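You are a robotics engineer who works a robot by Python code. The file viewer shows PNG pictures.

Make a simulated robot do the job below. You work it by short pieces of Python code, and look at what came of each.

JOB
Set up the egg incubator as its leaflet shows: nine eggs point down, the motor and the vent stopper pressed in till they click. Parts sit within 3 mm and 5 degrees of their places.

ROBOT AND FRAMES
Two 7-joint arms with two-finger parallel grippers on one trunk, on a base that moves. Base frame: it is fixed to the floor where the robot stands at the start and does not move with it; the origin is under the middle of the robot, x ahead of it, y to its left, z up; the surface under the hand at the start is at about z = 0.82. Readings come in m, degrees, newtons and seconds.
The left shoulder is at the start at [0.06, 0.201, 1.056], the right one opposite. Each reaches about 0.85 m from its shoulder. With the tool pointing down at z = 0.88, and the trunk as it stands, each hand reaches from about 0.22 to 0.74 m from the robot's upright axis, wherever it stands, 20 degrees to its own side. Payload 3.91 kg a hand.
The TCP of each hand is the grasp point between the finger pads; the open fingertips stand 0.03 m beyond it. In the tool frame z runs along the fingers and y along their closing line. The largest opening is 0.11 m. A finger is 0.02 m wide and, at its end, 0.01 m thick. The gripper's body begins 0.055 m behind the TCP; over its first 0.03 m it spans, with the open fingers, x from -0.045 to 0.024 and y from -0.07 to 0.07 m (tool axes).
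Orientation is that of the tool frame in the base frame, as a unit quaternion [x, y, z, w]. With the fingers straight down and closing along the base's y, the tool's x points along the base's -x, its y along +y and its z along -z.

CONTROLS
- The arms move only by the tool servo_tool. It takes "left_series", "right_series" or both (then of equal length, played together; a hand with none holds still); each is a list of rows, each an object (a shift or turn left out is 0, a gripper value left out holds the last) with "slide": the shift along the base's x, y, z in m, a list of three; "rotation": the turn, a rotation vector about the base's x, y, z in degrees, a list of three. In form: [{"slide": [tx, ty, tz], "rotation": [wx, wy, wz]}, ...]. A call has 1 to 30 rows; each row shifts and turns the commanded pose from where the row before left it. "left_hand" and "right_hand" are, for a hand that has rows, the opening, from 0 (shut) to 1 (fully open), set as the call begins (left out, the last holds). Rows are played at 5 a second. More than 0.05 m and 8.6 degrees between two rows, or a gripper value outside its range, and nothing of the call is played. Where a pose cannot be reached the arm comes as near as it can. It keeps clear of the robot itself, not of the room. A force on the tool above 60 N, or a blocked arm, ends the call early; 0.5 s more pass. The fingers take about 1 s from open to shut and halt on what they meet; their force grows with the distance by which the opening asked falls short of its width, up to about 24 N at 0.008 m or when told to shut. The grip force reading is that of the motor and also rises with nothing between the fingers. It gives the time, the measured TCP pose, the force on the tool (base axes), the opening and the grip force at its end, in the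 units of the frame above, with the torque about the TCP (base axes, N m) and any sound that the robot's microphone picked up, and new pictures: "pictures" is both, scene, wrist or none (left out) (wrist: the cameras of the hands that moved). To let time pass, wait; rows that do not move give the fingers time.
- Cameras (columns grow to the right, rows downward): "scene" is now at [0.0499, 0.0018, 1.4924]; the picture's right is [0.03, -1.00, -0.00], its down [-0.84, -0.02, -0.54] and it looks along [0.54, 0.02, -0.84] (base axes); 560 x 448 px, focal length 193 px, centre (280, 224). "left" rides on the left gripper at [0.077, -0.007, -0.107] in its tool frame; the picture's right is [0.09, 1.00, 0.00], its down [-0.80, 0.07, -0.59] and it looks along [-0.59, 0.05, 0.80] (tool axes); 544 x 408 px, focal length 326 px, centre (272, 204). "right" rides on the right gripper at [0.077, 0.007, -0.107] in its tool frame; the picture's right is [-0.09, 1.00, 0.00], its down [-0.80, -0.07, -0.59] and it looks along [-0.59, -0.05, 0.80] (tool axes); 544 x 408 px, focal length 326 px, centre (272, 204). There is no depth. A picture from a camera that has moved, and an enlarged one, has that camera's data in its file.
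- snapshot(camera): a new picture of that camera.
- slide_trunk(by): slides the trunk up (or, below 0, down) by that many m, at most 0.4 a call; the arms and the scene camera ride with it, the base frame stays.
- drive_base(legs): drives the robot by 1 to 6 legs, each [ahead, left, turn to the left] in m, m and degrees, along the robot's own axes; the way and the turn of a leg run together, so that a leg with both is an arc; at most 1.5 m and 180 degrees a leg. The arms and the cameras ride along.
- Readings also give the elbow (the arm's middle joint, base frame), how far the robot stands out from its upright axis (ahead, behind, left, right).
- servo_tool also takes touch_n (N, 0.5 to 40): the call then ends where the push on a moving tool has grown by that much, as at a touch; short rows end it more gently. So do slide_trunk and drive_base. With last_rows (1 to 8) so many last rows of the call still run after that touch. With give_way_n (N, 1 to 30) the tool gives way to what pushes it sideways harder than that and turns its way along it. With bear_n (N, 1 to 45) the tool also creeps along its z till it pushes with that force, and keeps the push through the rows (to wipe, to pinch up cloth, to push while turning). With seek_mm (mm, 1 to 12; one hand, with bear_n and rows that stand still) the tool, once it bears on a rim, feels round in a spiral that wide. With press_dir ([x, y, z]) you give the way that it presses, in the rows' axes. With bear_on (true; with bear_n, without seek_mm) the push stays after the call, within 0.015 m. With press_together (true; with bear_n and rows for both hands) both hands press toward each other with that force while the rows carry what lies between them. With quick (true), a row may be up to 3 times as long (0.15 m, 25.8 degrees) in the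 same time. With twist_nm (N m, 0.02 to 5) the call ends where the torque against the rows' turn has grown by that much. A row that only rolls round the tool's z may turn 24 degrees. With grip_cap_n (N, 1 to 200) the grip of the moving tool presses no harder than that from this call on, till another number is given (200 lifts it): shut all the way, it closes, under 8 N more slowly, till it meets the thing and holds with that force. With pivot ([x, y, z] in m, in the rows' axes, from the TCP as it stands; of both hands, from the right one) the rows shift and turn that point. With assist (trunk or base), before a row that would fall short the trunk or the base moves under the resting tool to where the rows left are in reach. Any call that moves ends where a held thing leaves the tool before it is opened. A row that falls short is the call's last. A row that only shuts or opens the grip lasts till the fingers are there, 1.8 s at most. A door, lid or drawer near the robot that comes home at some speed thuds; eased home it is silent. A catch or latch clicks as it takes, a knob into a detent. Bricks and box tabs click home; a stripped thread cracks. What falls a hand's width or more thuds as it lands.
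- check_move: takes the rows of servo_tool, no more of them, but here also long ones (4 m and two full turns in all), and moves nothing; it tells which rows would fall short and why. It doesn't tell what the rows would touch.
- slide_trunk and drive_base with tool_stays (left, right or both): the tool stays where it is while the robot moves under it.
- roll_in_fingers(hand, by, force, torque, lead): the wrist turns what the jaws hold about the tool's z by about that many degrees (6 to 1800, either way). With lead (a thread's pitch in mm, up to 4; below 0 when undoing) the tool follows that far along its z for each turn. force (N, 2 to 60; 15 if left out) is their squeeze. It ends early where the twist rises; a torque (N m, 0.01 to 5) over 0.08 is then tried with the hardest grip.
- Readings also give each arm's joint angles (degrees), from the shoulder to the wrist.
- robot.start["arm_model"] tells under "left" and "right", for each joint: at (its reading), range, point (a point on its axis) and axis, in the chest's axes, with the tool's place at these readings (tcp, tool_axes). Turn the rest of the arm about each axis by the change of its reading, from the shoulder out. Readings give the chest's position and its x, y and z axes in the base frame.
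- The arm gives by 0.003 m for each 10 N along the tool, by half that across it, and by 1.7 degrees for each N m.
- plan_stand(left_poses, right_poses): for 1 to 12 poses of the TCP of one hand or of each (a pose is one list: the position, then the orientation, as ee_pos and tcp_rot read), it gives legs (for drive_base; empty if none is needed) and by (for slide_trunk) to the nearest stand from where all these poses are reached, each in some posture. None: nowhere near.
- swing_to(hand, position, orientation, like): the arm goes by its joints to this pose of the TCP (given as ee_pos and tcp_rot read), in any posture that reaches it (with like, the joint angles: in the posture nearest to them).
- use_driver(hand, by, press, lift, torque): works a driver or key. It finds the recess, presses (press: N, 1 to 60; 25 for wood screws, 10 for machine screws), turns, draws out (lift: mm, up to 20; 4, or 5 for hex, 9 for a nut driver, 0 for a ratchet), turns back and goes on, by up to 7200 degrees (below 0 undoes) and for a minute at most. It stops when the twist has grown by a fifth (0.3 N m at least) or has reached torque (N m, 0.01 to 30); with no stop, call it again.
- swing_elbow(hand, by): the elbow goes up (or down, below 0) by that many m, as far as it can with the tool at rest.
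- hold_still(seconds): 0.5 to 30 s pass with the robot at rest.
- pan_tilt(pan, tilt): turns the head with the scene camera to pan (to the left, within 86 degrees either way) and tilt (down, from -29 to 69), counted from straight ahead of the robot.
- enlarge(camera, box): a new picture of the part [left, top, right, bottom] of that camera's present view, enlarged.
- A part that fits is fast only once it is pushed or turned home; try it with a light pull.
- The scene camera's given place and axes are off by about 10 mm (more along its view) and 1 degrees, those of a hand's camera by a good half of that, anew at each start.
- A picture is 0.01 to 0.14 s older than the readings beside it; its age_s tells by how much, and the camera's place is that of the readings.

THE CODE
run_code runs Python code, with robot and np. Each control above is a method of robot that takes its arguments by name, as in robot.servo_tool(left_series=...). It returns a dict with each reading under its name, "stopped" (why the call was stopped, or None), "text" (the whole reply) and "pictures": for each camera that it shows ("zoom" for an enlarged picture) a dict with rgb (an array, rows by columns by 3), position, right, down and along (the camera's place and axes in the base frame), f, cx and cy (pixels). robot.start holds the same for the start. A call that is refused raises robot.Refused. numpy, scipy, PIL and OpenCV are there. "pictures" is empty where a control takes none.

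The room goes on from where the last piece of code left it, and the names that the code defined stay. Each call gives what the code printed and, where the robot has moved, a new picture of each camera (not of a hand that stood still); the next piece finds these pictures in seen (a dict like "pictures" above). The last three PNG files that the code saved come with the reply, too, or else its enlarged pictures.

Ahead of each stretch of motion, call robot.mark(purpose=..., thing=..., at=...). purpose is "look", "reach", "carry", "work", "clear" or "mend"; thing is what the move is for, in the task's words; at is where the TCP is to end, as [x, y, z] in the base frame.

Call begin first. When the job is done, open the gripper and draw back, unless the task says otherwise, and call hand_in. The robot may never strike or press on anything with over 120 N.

Request:
begin()

```text
The code runs in /workdir/runs/start0.
time_s: 0.0
left_ee_pos: [0.43, 0.114, 1.1371]
left_tcp_rot: [0.0, 1.0, 0.0, 0.001]
left_wrist_force: [0.1, 0.4, -0.2]
left_ft_torque: [0.0, -0.03, -0.02]
left_opening: 0.1099
left_grip_force: 0.1
left_joint angles: [-23.9, 18.9, 2.8, 86.0, -18.9, 84.7, 30.0]
left_elbow: [0.1575, 0.2689, 1.3733]
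right_ee_pos: [0.3708, -0.2464, 1.0728]
right_tcp_rot: [0.0, 1.0, -0.001, -0.001]
right_wrist_force: [0.0, 0.2, -1.0]
right_ft_torque: [0.01, 0.0, -0.01]
right_opening: 0.1102
right_grip_force: 0.0
right_joint angles: [-10.0, 3.5, -3.8, 107.7, -20.7, 72.2, 13.1]
right_elbow: [0.078, -0.3148, 1.3747]
trunk travel left (down, up): [-0.5, 0.09]
robot x, y, heading: [0.0014, -0.0007, -0.1]
stands out: [0.482, 0.287, 0.342, 0.381]
chest position: [0.0013, -0.0006, 1.0567]
chest axes: [[1.0, 0.0, -0.0014], [0.0, 1.0, 0.0003], [0.0014, -0.0003, 1.0]]
head pan, tilt: [1.7, 57.3]
at 0 s; pictures: scene, right, left
```

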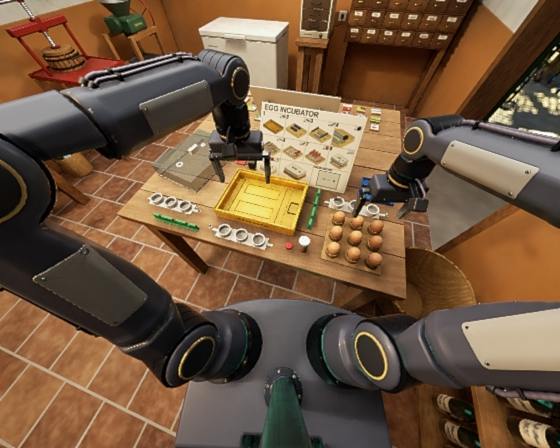

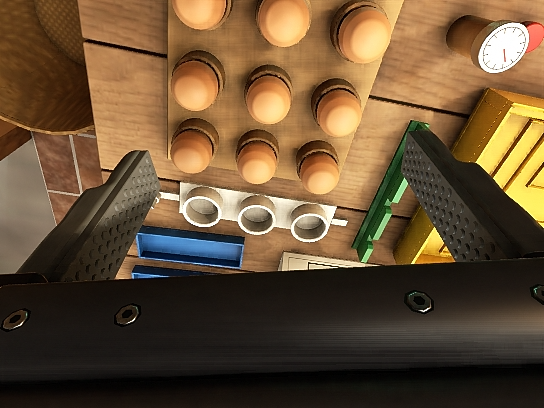

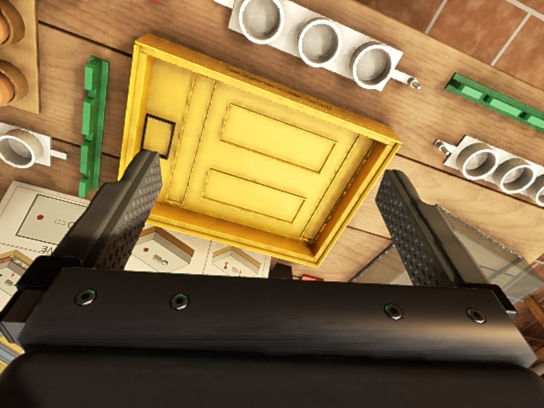

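```python
import numpy as np
from PIL import Image
print(robot.start.keys())
print(robot.start["arm_model"])
r=robot.enlarge("scene",[255,95,370,195])
z=r["pictures"]["zoom"]; print({k:v for k,v in z.items() if k!='rgb'}, z['rgb'].shape)
Image.fromarray(z['rgb']).save("leaf.png")
for k,p in robot.start["pictures"].items(): print(k,{a:b for a,b in p.items() if a!='rgb'})
```

```text
dict_keys(['stopped', 'text', 'time_s', 'left_ee_pos', 'left_tcp_rot', 'left_wrist_force', 'left_ft_torque', 'left_opening', 'left_grip_force', 'left_joint angles', 'left_elbow', 'right_ee_pos', 'right_tcp_rot', 'right_wrist_force', 'right_ft_torque', 'right_opening', 'right_grip_force', 'right_joint angles', 'right_elbow', 'trunk travel left (down, up)', 'robot x, y, heading', 'stands out', 'chest position', 'chest axes', 'head pan, tilt', 'pictures', 'arm_model'])
{'left': {'at': [-23.9, 18.91, 2.85, 86.02, -18.86, 84.68, 30.01], 'range': [[-129.0, 129.0], [-84.0, 118.0], [-147.0, 147.0], [2.0, 152.0], [-164.0, 164.0], [-115.0, 115.0], [-172.0, 172.0]], 'point': [[0.0587, 0.1465, -0.1509], [0.0585, 0.2017, 0.0002], [0.0884, 0.2221, 0.095], [0.1582, 0.2698, 0.316], [0.2443, 0.22, 0.3069], [0.4273, 0.1144, 0.2877], [0.4274, 0.1143, 0.2177]], 'axis': [[-0.0013, 0.3432, 0.9393], [0.4056, 0.8587, -0.3132], [-0.295, -0.2013, -0.9341], [0.4481, 0.8343, -0.3213], [-0.8624, 0.4981, 0.0907], [0.5002, 0.8659, 0.0007], [-0.002, 0.0004, 1.0]], 'slides': [False, False, False, False, False, False, False], 'tcp': [0.4277, 0.1143, 0.0827], 'tool_axes': [[-1.0, 0.0, -0.002], [0.0, 1.0, -0.0004], [0.002, -0.0004, -1.0]]}, 'right': {'at': [-9.99, 3.5, -3.84, 107.69, -20.72, 72.18, 13.14], 'range': [[-129.0, 129.0], [-84.0, 118.0], [-147.0, 147.0], [2.0, 152.0], [-164.0, 164.0], [-115.0, 115.0], [-172.0, 172.0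]], 'point': [[0.0587, -0.146, -0.1508], [0.0585, -0.2011, 0.0004], [0.0645, -0.2348, 0.0958], [0.0784, -0.3133, 0.3186], [0.171, -0.2917, 0.2882], [0.3678, -0.2458, 0.2236], [0.3679, -0.2458, 0.1536]], 'axis': [[0.0013, 0.3426, -0.9395], [-0.174, 0.9252, 0.3372], [0.0589, -0.332, 0.9414], [-0.1078, 0.9354, 0.3366], [0.9276, 0.2164, -0.3045], [-0.2274, 0.9738, -0.0004], [0.0017, 0.0, -1.0]], 'slides': [False, False, False, False, False, False, False], 'tcp': [0.3682, -0.2458, 0.0186], 'tool_axes': [[-1.0, -0.0001, -0.0017], [-0.0001, 1.0, 0.0], [0.0017, 0.0, -1.0]]}}
Traceback (most recent call last):
  File "code1", line 5, in <module>
    r=robot.enlarge("scene",[255,95,370,195])
TypeError: Robot.__getattr__.<locals>.call() takes 0 positional arguments but 2 were given
at 0 s; pictures: none, as the robot has not moved
```

```python
def zoom(cam,box,name=None):
    r=robot.enlarge(camera=cam,box=[int(b) for b in box])
    z=r["pictures"]["zoom"]
    if name: Image.fromarray(z['rgb']).save(name)
    return z
z=zoom("scene",[255,95,370,195],"leaf.png"); print({k:v for k,v in z.items() if k!='rgb'}, z['rgb'].shape)
for k,p in robot.start["pictures"].items(): print(k,{a:b for a,b in p.items() if a!='rgb'})
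```

```text
{'position': array([0.0499, 0.0018, 1.4924]), 'right': array([ 2.980e-02, -9.996e-01, -3.000e-04]), 'down': array([-0.8415, -0.0249, -0.5397]), 'along': array([ 0.5395,  0.0164, -0.8418]), 'f': 866.0, 'cx': 134.4, 'cy': 577.9, 'age_s': 0.025} (448, 560, 3)
scene {'position': array([0.0499, 0.0018, 1.4924]), 'right': array([ 2.980e-02, -9.996e-01, -3.000e-04]), 'down': array([-0.8415, -0.0249, -0.5397]), 'along': array([ 0.5395,  0.0164, -0.8418]), 'f': 193.3, 'cx': 280.0, 'cy': 224.0, 'age_s': 0.025}
right {'position': array([ 0.294 , -0.2392,  1.1803]), 'right': array([0.086 , 0.9963, 0.0029]), 'down': array([ 0.8006, -0.0709,  0.595 ]), 'along': array([ 0.5929, -0.0489, -0.8038]), 'f': 325.7, 'cx': 272.0, 'cy': 204.0, 'age_s': 0.016}
left {'position': array([0.3534, 0.1073, 1.2449]), 'right': array([-8.840e-02,  9.961e-01,  3.000e-04]), 'down': array([0.8006, 0.0709, 0.595 ]), 'along': array([ 0.5926,  0.0529, -0.8038]), 'f': 325.7, 'cx': 272.0, 'cy': 204.0, 'age_s': 0.03}
at 0 s; pictures: leaf.png
```

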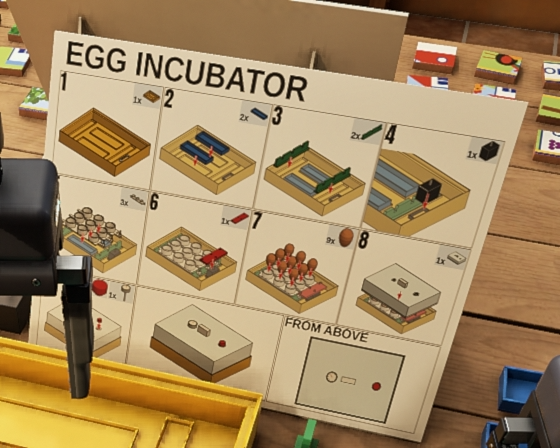

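```python
def zoomup(cam,box,name,s=2):
    z=zoom(cam,box)
    im=Image.fromarray(z['rgb']); im=im.resize((im.width*s,im.height*s),Image.LANCZOS); im.save(name); return z
zoomup("scene",[258,108,314,153],"a.png")
zoomup("scene",[302,113,362,161],"b.png")
zoomup("scene",[255,132,315,180],"c.png")
```

```text
at 0 s; pictures: a.png, b.png, c.png
```

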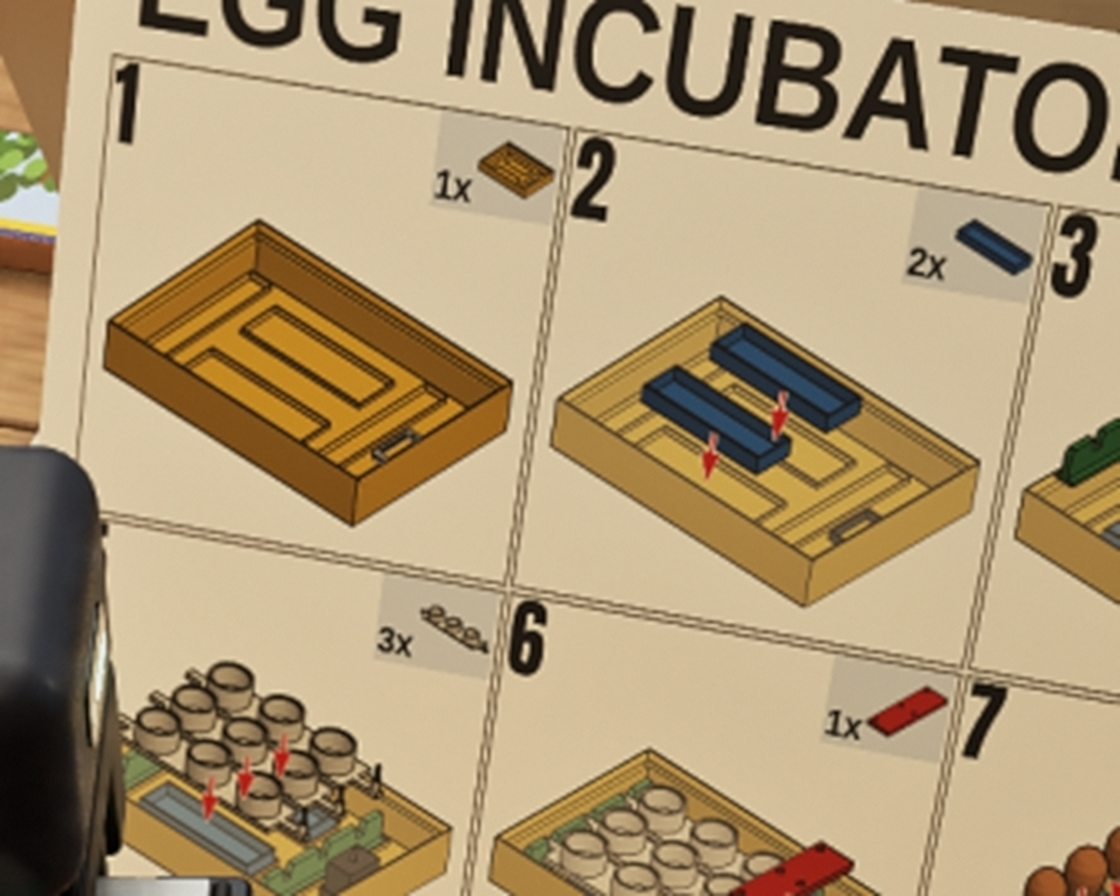

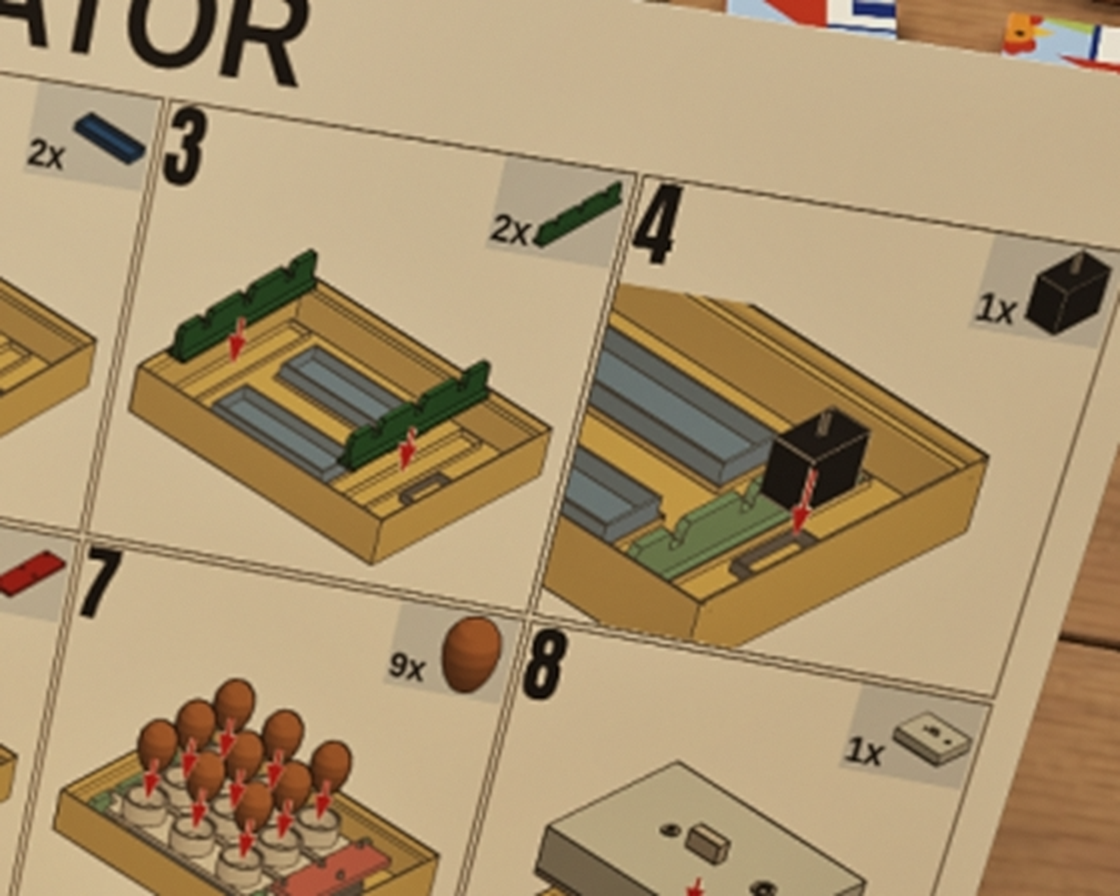

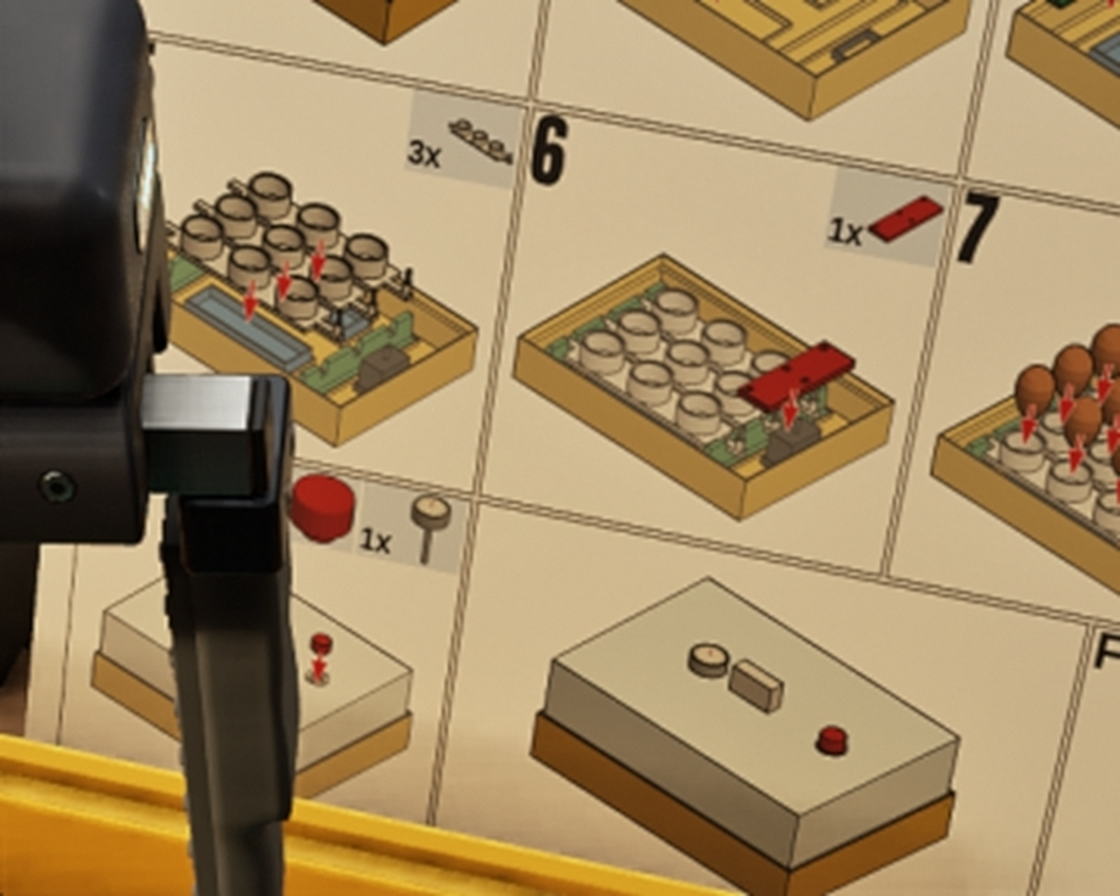

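```python
zoomup("scene",[296,140,362,193],"a.png")
zoomup("scene",[120,120,280,248],"b.png")
zoomup("scene",[260,160,420,288],"c.png")
```

```text
at 0 s; pictures: a.png, b.png, c.png
```

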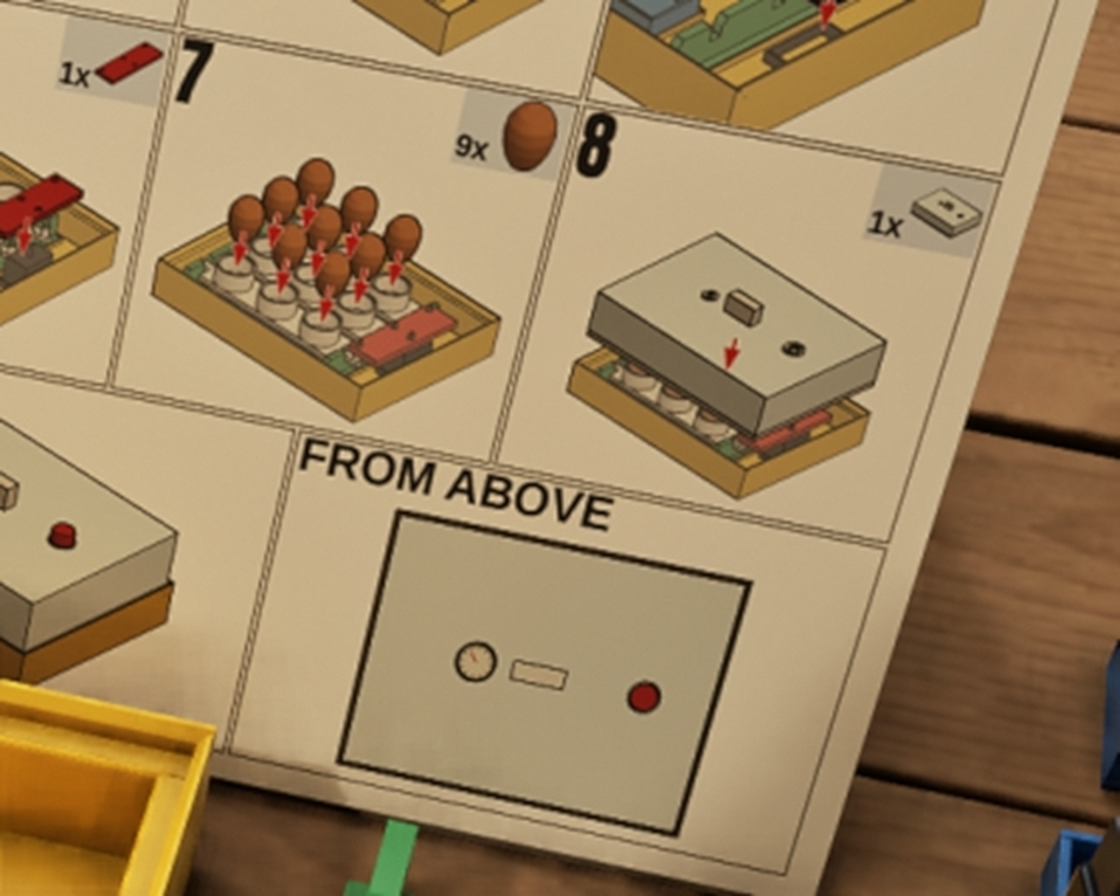

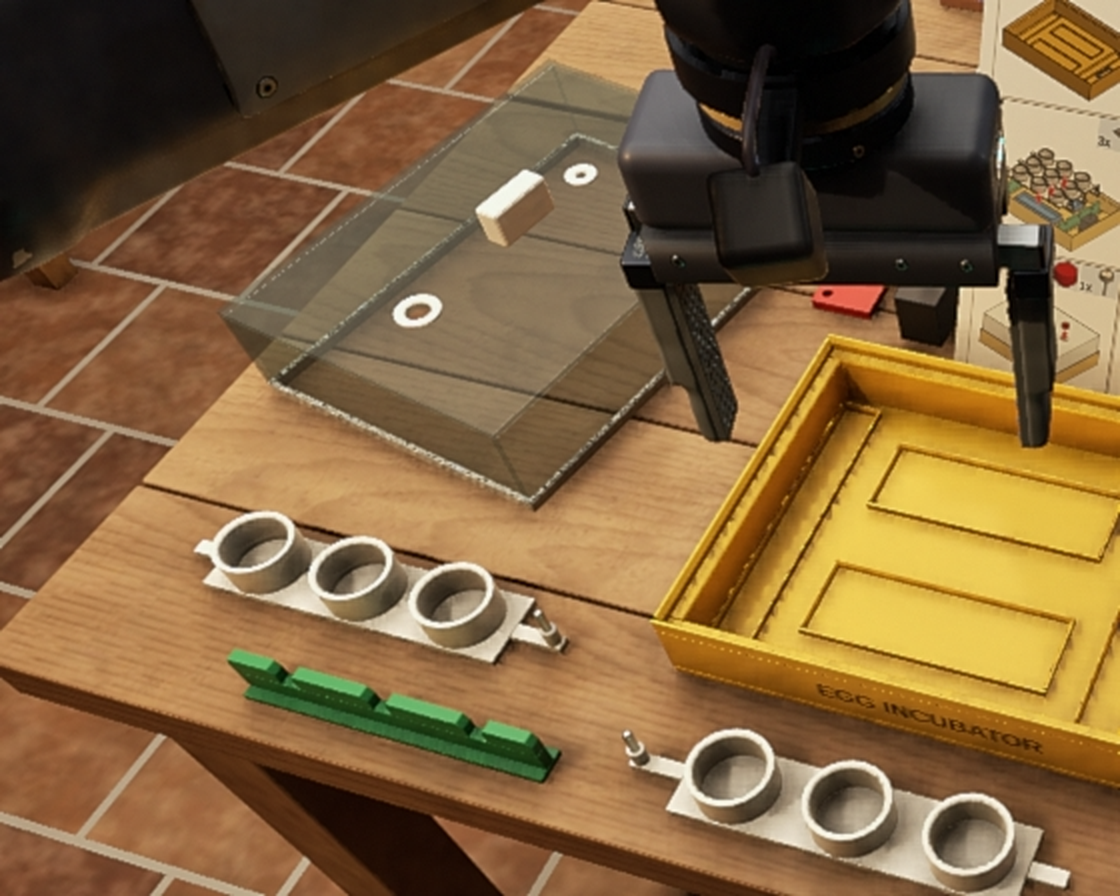

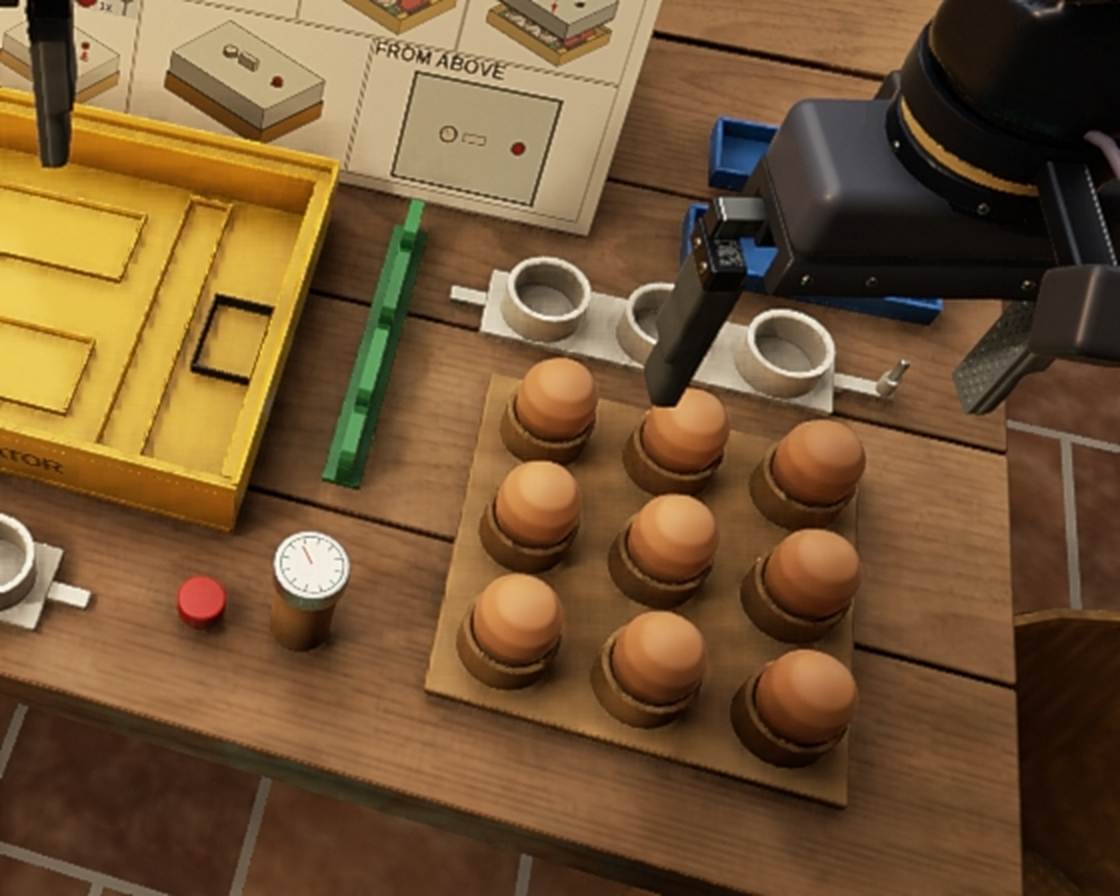

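```python
import cv2, time, pickle
from scipy.spatial.transform import Rotation as Rot
def camdict(p):
    return dict(pos=np.array(p['position'],float),R=np.array([p['right'],p['down'],p['along']],float),f=p['f'],cx=p['cx'],cy=p['cy'])
SIZE={'scene':(560,448),'left':(544,408),'right':(544,408)}
def mosaic(cam,box,S=6):
    # sharp S-times picture of box, as dict with rgb and camera data
    W,H=SIZE[cam]; bw,bh=W/S,H/S
    base=robot.snapshot(camera=cam)['pictures'][cam]
    f0=base['f']; 
    ow,oh=int((box[2]-box[0])*S),int((box[3]-box[1])*S)
    out=np.zeros((oh,ow,3),np.uint8)
    F=f0*S; CX=(base['cx']-box[0])*S; CY=(base['cy']-box[1])*S
    nx=int(np.ceil((box[2]-box[0])/(bw-3))); ny=int(np.ceil((box[3]-box[1])/(bh-3)))
    for j in range(ny):
        for i in range(nx):
            l=min(box[0]+i*(bw-3),W-bw-1); t=min(box[1]+j*(bh-3),H-bh-1)
            z=robot.enlarge(camera=cam,box=[int(l),int(t),int(l)+int(np.ceil(bw)),int(t)+int(np.ceil(bh))])['pictures']['zoom']
            s=F/z['f']
            # pixel-centre convention: continuous coordinate = index+0.5
            M=np.array([[s,0,CX-s*z['cx']+0.5*s-0.5],[0,s,CY-s*z['cy']+0.5*s-0.5]])
            w=cv2.warpAffine(z['rgb'],M,(ow,oh),flags=cv2.INTER_CUBIC)
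            m=cv2.warpAffine(np.full(z['rgb'].shape[:2],255,np.uint8),M,(ow,oh),flags=cv2.INTER_NEAREST)
            m=cv2.erode(m,np.ones((5,5),np.uint8))>0
            out[m]=w[m]
    d=dict(base); d['rgb']=out; d['f']=F; d['cx']=CX; d['cy']=CY
    return d
t=time.time()
S0=mosaic('scene',[110,85,430,300],6)
print(time.time()-t, S0['rgb'].shape,S0['f'],S0['cx'],S0['cy'])
Image.fromarray(S0['rgb']).save('S0.png')
r=robot.snapshot(camera='scene'); print(r['text'])
```

```text
13.973600625991821 (1290, 1920, 3) 1159.8000000000002 1020.0 834.0
taken
at 0 s; pictures: S0.png
```

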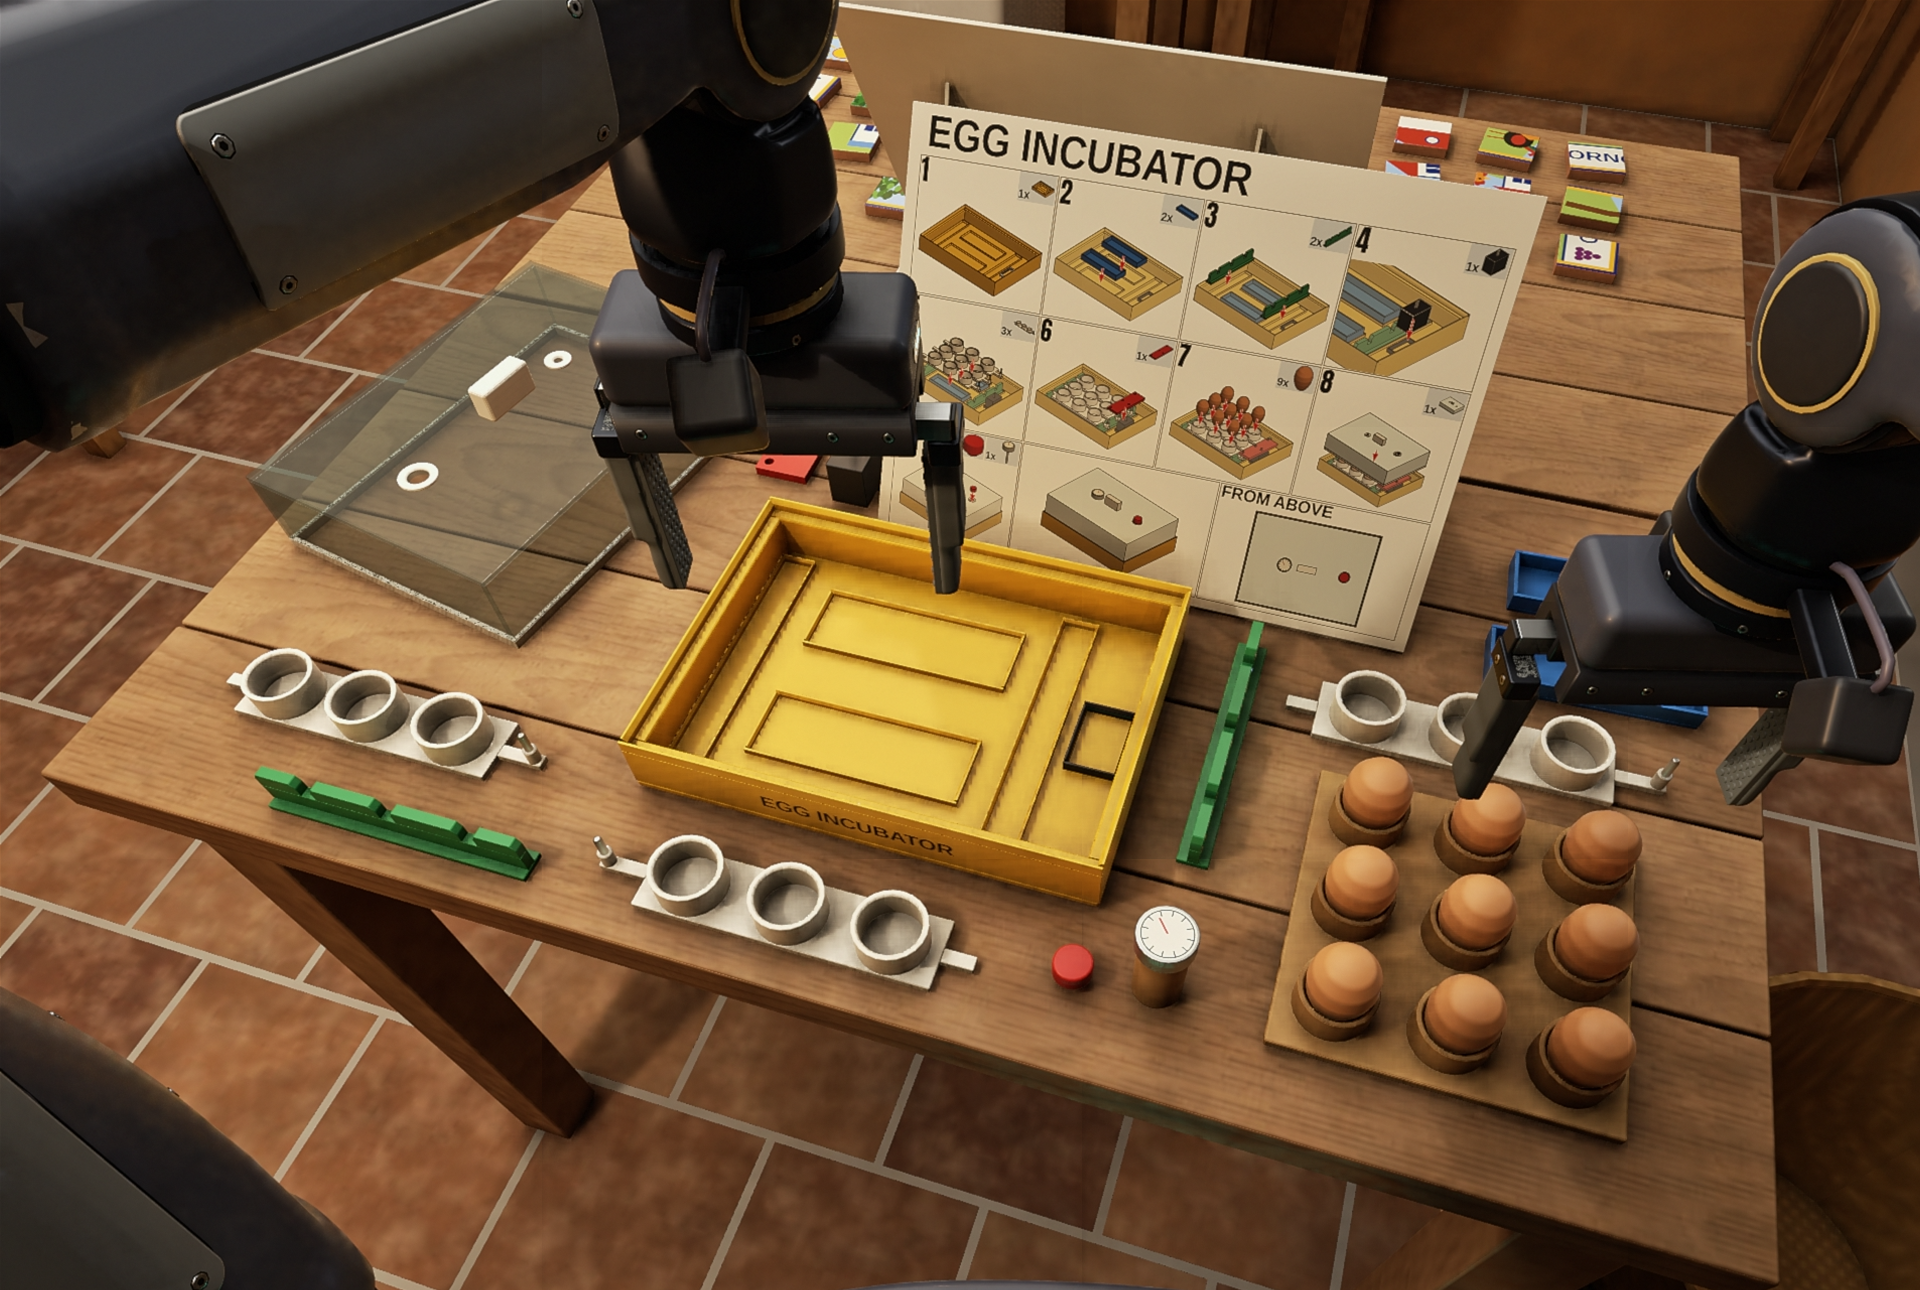

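```python
L0=mosaic('left',[0,0,544,300],3)
R0=mosaic('right',[0,0,544,300],3)
Image.fromarray(L0['rgb']).save('L0.png');Image.fromarray(R0['rgb']).save('R0.png')
```

```text
at 0 s; pictures: L0.png, R0.png
```

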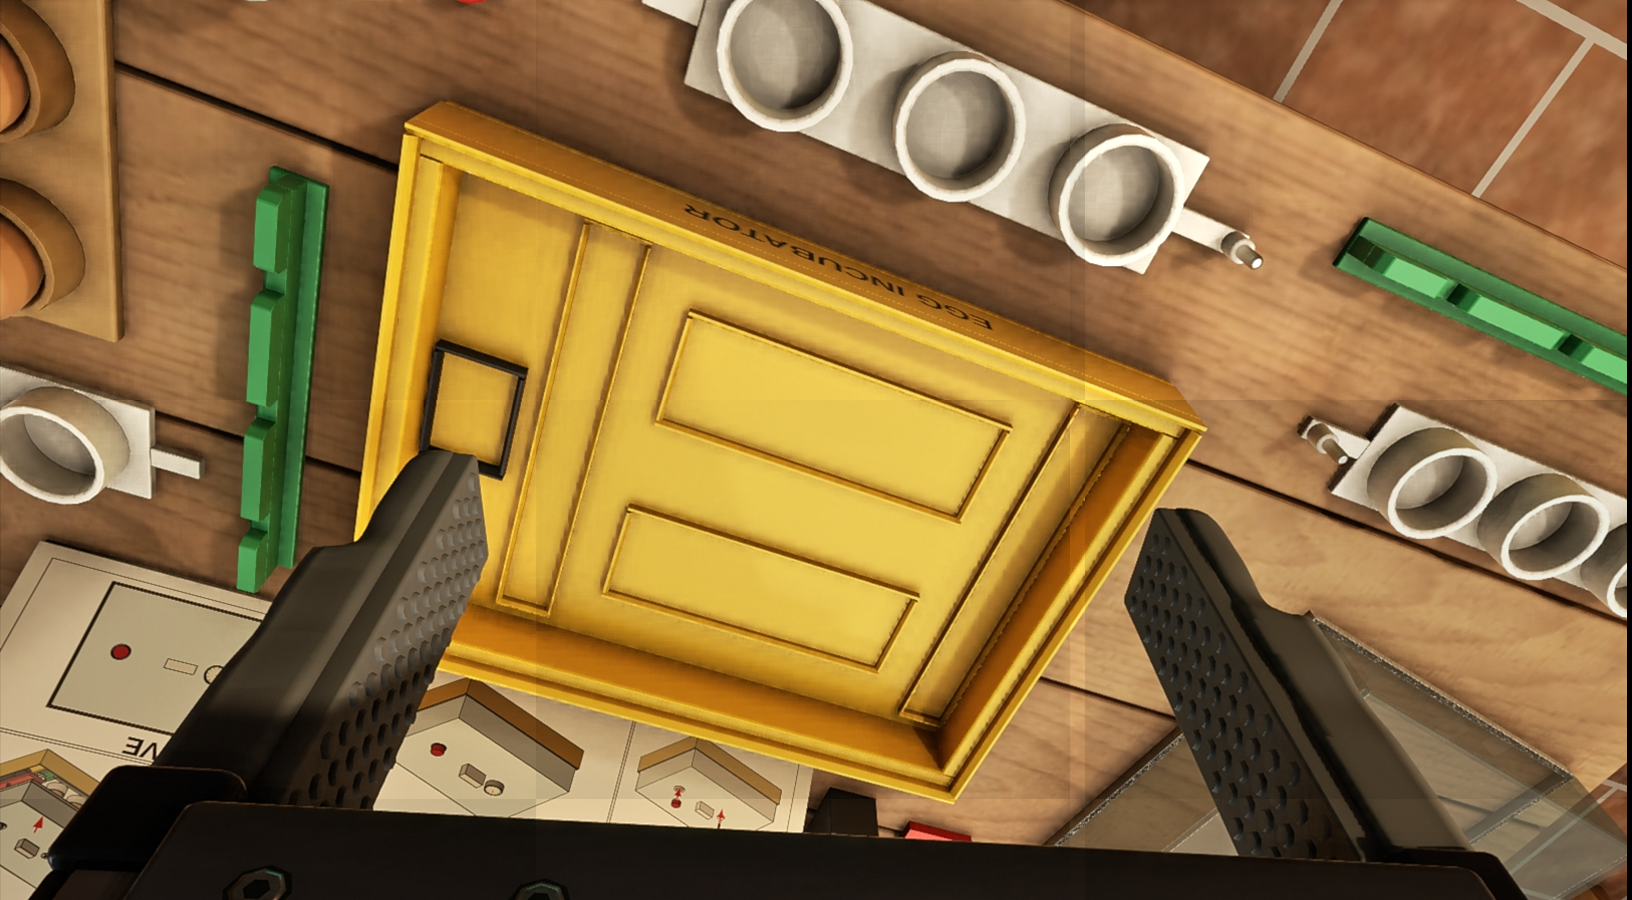

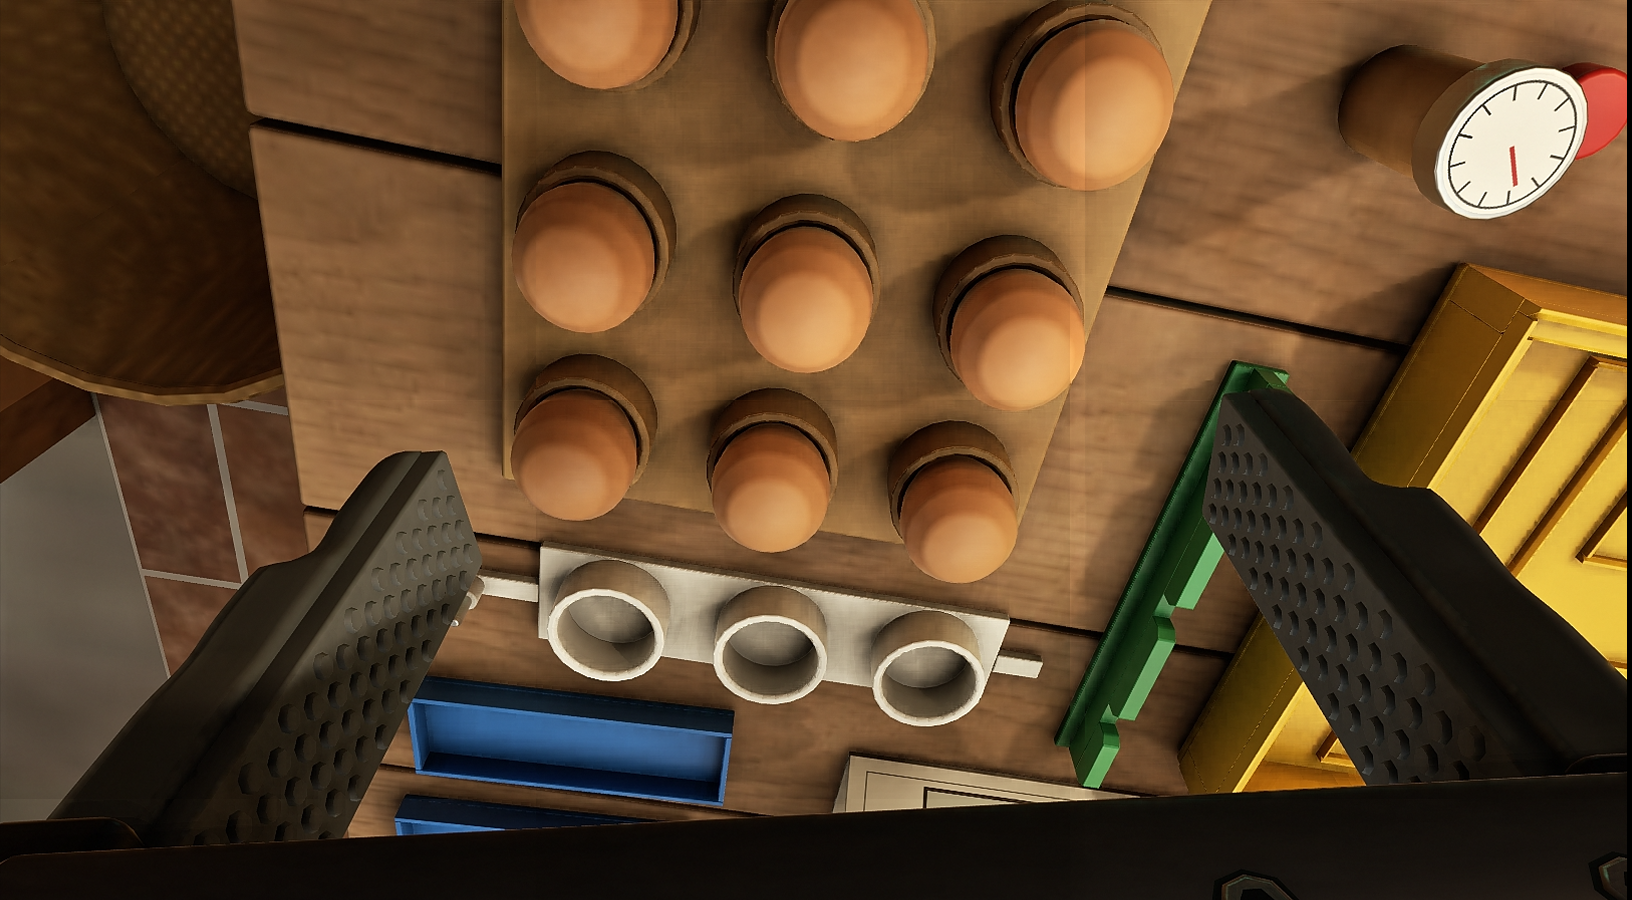

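```python
from PIL import ImageDraw
def Rm(p): 
    R=np.array([p['right'],p['down'],p['along']],float)
    u,s,vt=np.linalg.svd(R); return u@vt
def proj(p,X):
    X=np.atleast_2d(np.array(X,float)); c=(X-p['position'])@Rm(p).T
    return np.stack([p['f']*c[:,0]/c[:,2]+p['cx'],p['f']*c[:,1]/c[:,2]+p['cy']],1)
def ray(p,uv):
    d=np.array([(uv[0]-p['cx'])/p['f'],(uv[1]-p['cy'])/p['f'],1.])@Rm(p); return d/np.linalg.norm(d)
def onz(p,uv,z):
    d=ray(p,uv); return p['position']+d*(z-p['position'][2])/d[2]
def tri(*obs):
    A=np.zeros((3,3));b=np.zeros(3)
    for p,uv in obs:
        d=ray(p,uv);M=np.eye(3)-np.outer(d,d);A+=M;b+=M@p['position']
    X=np.linalg.solve(A,b)
    return X,[float(np.linalg.norm(np.cross(X-p['position'],ray(p,uv)))) for p,uv in obs]
def topview(p,z,xr,yr,res=0.001,grid=None):
    xs=np.arange(xr[1],xr[0],-res)-res/2; ys=np.arange(yr[1],yr[0],-res)-res/2
    Y,X=np.meshgrid(ys,xs); P=np.stack([X.ravel(),Y.ravel(),np.full(X.size,z)],1)
    uv=proj(p,P).astype(np.float32)-0.5
    im=cv2.remap(p['rgb'],uv[:,0].reshape(X.shape),uv[:,1].reshape(X.shape),cv2.INTER_LINEAR)
    if grid:
        I=Image.fromarray(im);d=ImageDraw.Draw(I)
        for x in np.arange(np.ceil(xr[0]/grid)*grid,xr[1],grid):
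            v=(xr[1]-x)/res; d.line([0,v,I.width,v],fill=(0,255,255),width=1); d.text((2,v),f"{x:.2f}",fill=(255,255,255))
        for y in np.arange(np.ceil(yr[0]/grid)*grid,yr[1],grid):
            u=(yr[1]-y)/res; d.line([u,0,u,I.height],fill=(0,255,255),width=1); d.text((u+2,2),f"{y:.2f}",fill=(255,255,255))
        im=np.array(I)
    return im
Image.fromarray(topview(S0,0.82,[0.15,0.95],[-0.55,0.75],0.0008,0.1)).save('top.png')
np.set_printoptions(precision=4,suppress=True)
for n,a,b in [('trough near NL',(779,692),(1010,428)),('trough near NR',(981,741),(690,312)),('near FR?',(956,803),(690,312)),]:
    print(n,tri((S0,a),(L0,b)))
```

```text
trough near NL (array([0.4825, 0.1677, 0.9662]), [0.011465054451926126, 0.011465054451926198])
trough near NR (array([0.4851, 0.0566, 0.9054]), [0.0186885439764157, 0.018688543976415648])
near FR? (array([0.5134, 0.0628, 0.8065]), [0.0014401232907906895, 0.001440123290790632])
at 0 s; pictures: top.png
```

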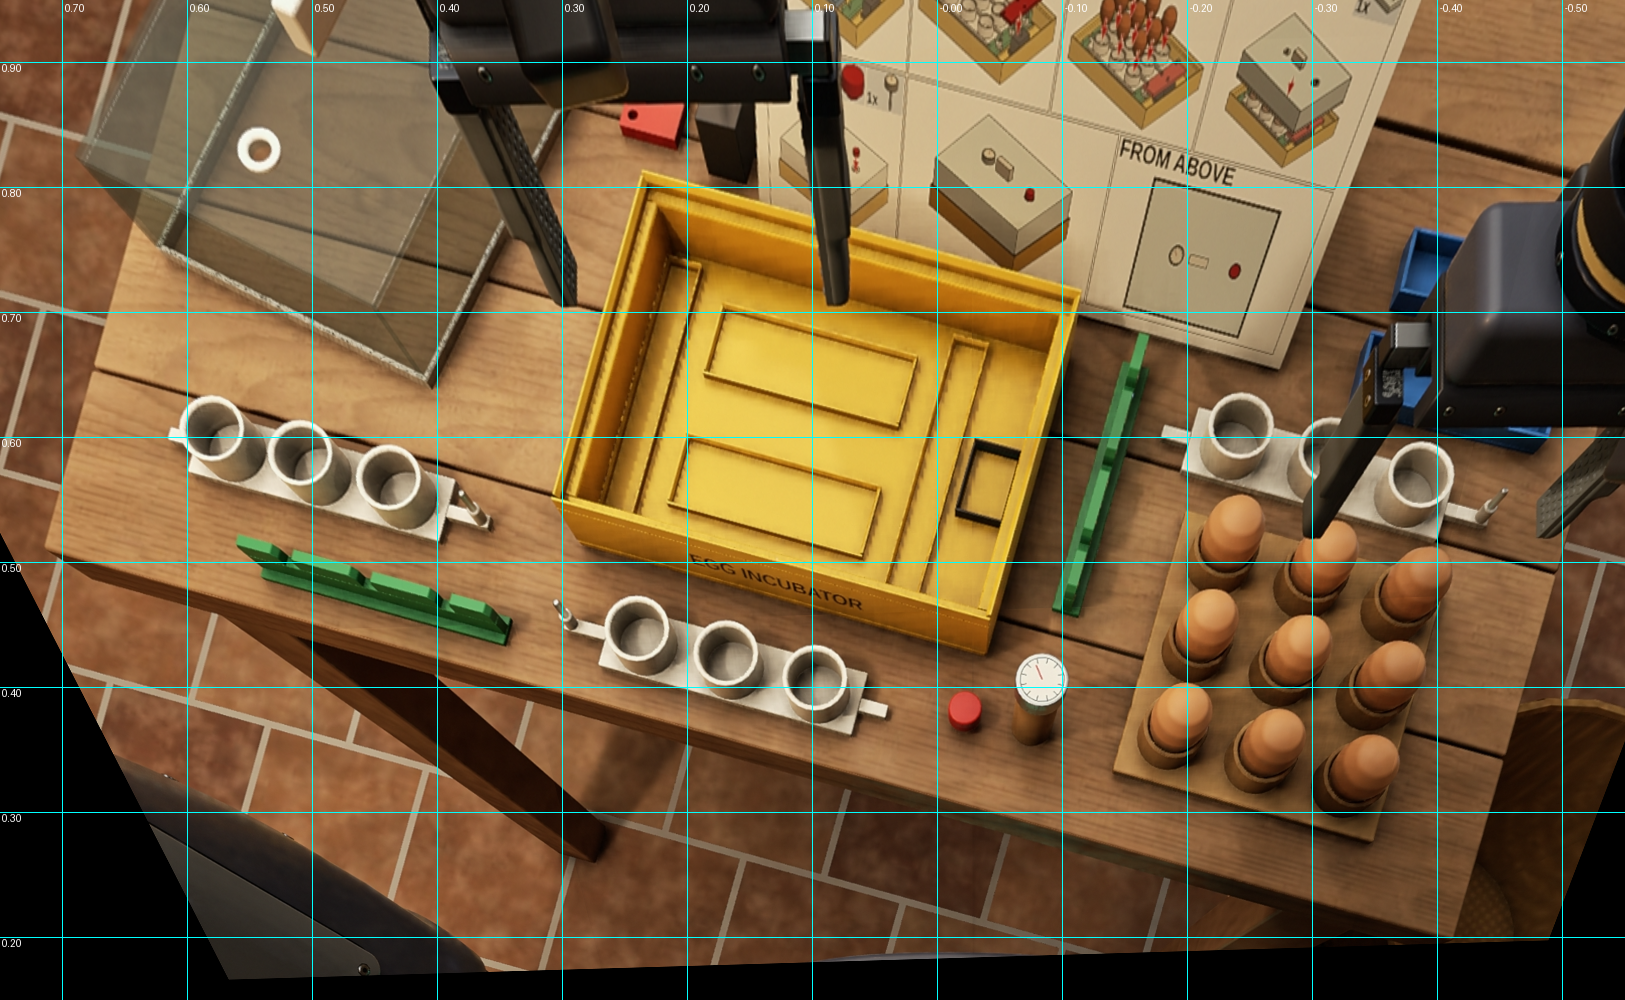

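```python
def qdown(yaw,pitch=0):
    # tool down; yaw about base z (0: closing along y, camera toward robot); pitch>0: fingers lean ahead
    return Rot.from_euler('z',yaw,degrees=True)*Rot.from_euler('y',-pitch,degrees=True)*Rot.from_quat([0,1,0,0])
def pose(p,yaw,pitch=0): return [float(a) for a in p]+[float(a) for a in qdown(yaw,pitch).as_quat()]
for P in [(0.72,-0.44,0.86),(0.63,-0.42,0.86),(0.85,-0.4,0.86),(1.0,-0.2,0.86)]:
    r=robot.plan_stand(right_poses=[pose(P,-15)]); print(P,r['text'])
for P in [(0.82,0.17,0.86),(0.92,0.2,0.86),(0.8,0.47,0.94),(1.1,0.1,0.86)]:
    r=robot.plan_stand(left_poses=[pose(P,-15)]); print(P,r['text'])
z=zoomup('scene',[140,268,420,448],'a.png')
```

```text
(0.72, -0.44, 0.86) legs: [[0.225, 0.0, 0.0], [0.0, 0.0, 15.0]]
by: -0.3
(0.63, -0.42, 0.86) legs: [[0.225, 0.0, 0.0]]
by: -0.3
(0.85, -0.4, 0.86) legs: [[0.3, 0.075, 0.0], [0.0, 0.0, 30.0]]
by: -0.3
(1.0, -0.2, 0.86) legs: None
by: None
(0.82, 0.17, 0.86) legs: [[0.3, 0.075, 0.0], [0.0, 0.0, -15.0]]
by: -0.3
(0.92, 0.2, 0.86) legs: [[0.3, 0.15, 0.0], [0.0, 0.0, -60.0]]
by: -0.3
(0.8, 0.47, 0.94) legs: [[0.225, 0.45, 0.0], [0.0, 0.0, -15.0]]
by: 0.0
(1.1, 0.1, 0.86) legs: None
by: None
at 0 s; pictures: scene, a.png
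```

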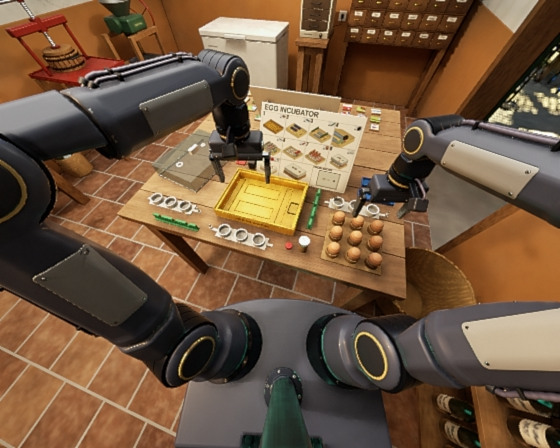

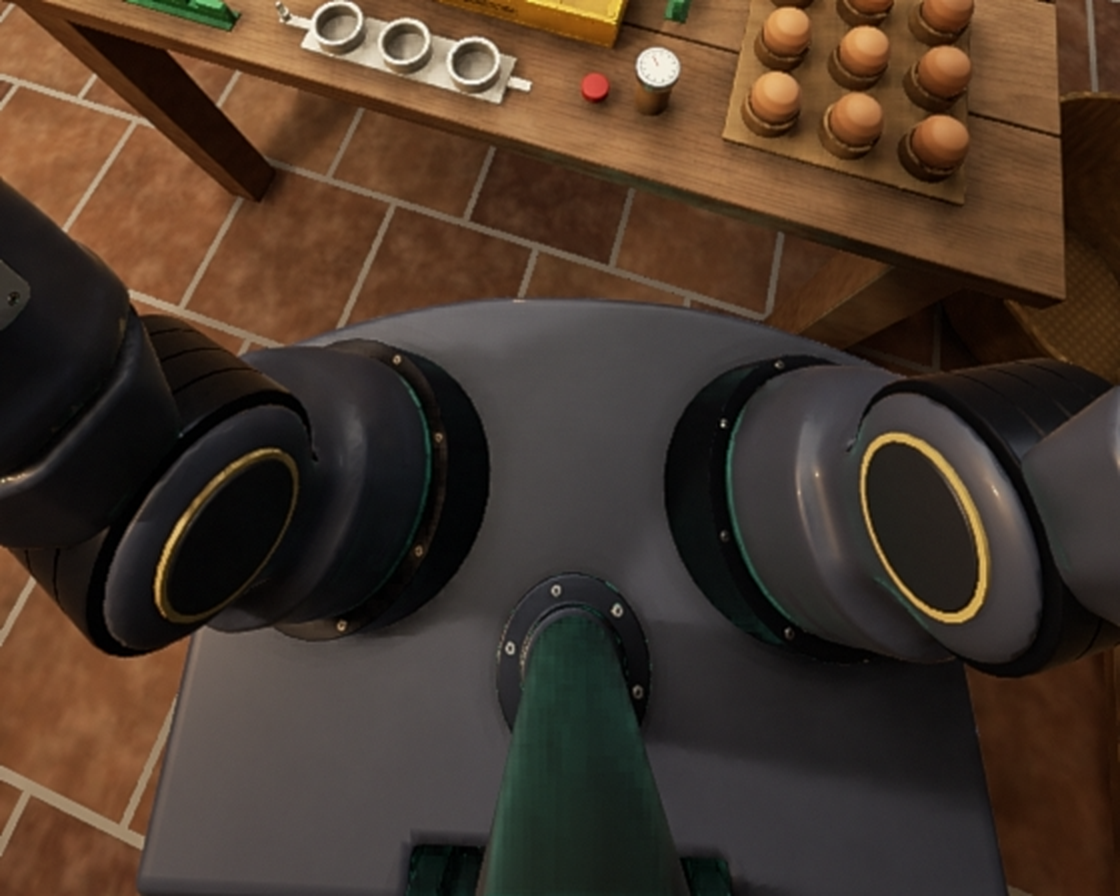

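```python
from scipy.optimize import least_squares
from scipy.sparse import lil_matrix
print(robot.start['left_ee_pos'],robot.start['left_tcp_rot'],robot.start['robot x, y, heading'], type(robot.start['left_ee_pos']))
def crop(p,c,half,s,ticks=True):
    x0,y0=int(c[0]-half),int(c[1]-half)
    im=Image.fromarray(p['rgb']).crop((x0,y0,x0+2*half,y0+2*half)).resize((2*half*s,2*half*s),Image.BICUBIC)
    d=ImageDraw.Draw(im); u=(c[0]-x0)*s; v=(c[1]-y0)*s
    for a,b in [(-12,-4),(4,12)]:
        d.line([u+a,v,u+b,v],fill=(255,0,255)); d.line([u,v+a,u,v+b],fill=(255,0,255))
    return im
def sheet(items,name,half=16,s=5,cols=9):
    n=len(items); rows=(n+cols-1)//cols; w=2*half*s
    S=Image.new('RGB',(w*min(cols,n),w*rows))
    for i,(lab,p,c) in enumerate(items):
        im=crop(p,c,half,s); ImageDraw.Draw(im).text((2,2),lab,fill=(0,255,255)); S.paste(im,((i%cols)*w,(i//cols)*w))
    S.save(name)
V={'S0':S0,'L0':L0,'R0':R0}; CAM={'S0':'scene','L0':'left','R0':'right'}
OBS={
'bFLt':{'S0':(619,742),'L0':(1207,431)},
'bFRt':{'S0':(1109,867),'L0':(404,125),'R0':(1540,306)},
'bBLt':{'S0':(771,497),'L0':(954,803)},
'bFRb':{'S0':(1100,904),'L0':(443,101),'R0':(1463,264)},
'tnFR':{'S0':(957,803),'L0':(689,311)},
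'tnBR':{'S0':(981,741),'L0':(655,422)},
'tnFL':{'S0':(745,750),'L0':(1012,428)},
'tfFR':{'S0':(1004,688),'L0':(628,506)},
'tfBL':{'S0':(831,591),'L0':(879,671)},
'mFL':{'S0':(1062,764),'L0':(528,368)},
'cartBL':{'S0':(1323,771),'L0':(122,340),'R0':(1005,545)},
'leafR':{'S0':(1405,651),'L0':(38,541),'R0':(850,755)},
'c3axF':{'S0':(1287,706),'L0':(203,458),'R0':(1042,661)},
'c3FL':{'S0':(1312,730),'L0':(153,408),'R0':(1009,618)},
'c2pin':{'S0':(599,840),'L0':(1257,263)},
'c1pin':{'S0':(521,736),'L0':(1343,459)},
'railRFR':{'S0':(1208,867),'L0':(271,167),'R0':(1232,361)},
'c3FR':{'S0':(1612,803),'R0':(541,545)},
'therm':{'S0':(1167,934),'R0':(1511,146)},
'railLFR':{'S0':(527,879),'L0':(1364,218)},
}
items=[(k+' '+v,V[v],uv) for k,o in OBS.items() for v,uv in o.items()]
sheet(items,'a.png')
```

```text
[0.43, 0.114, 1.1371] [0.0, 1.0, 0.0, 0.001] [0.0014, -0.0007, -0.1] <class 'list'>
at 0 s; pictures: a.png
```

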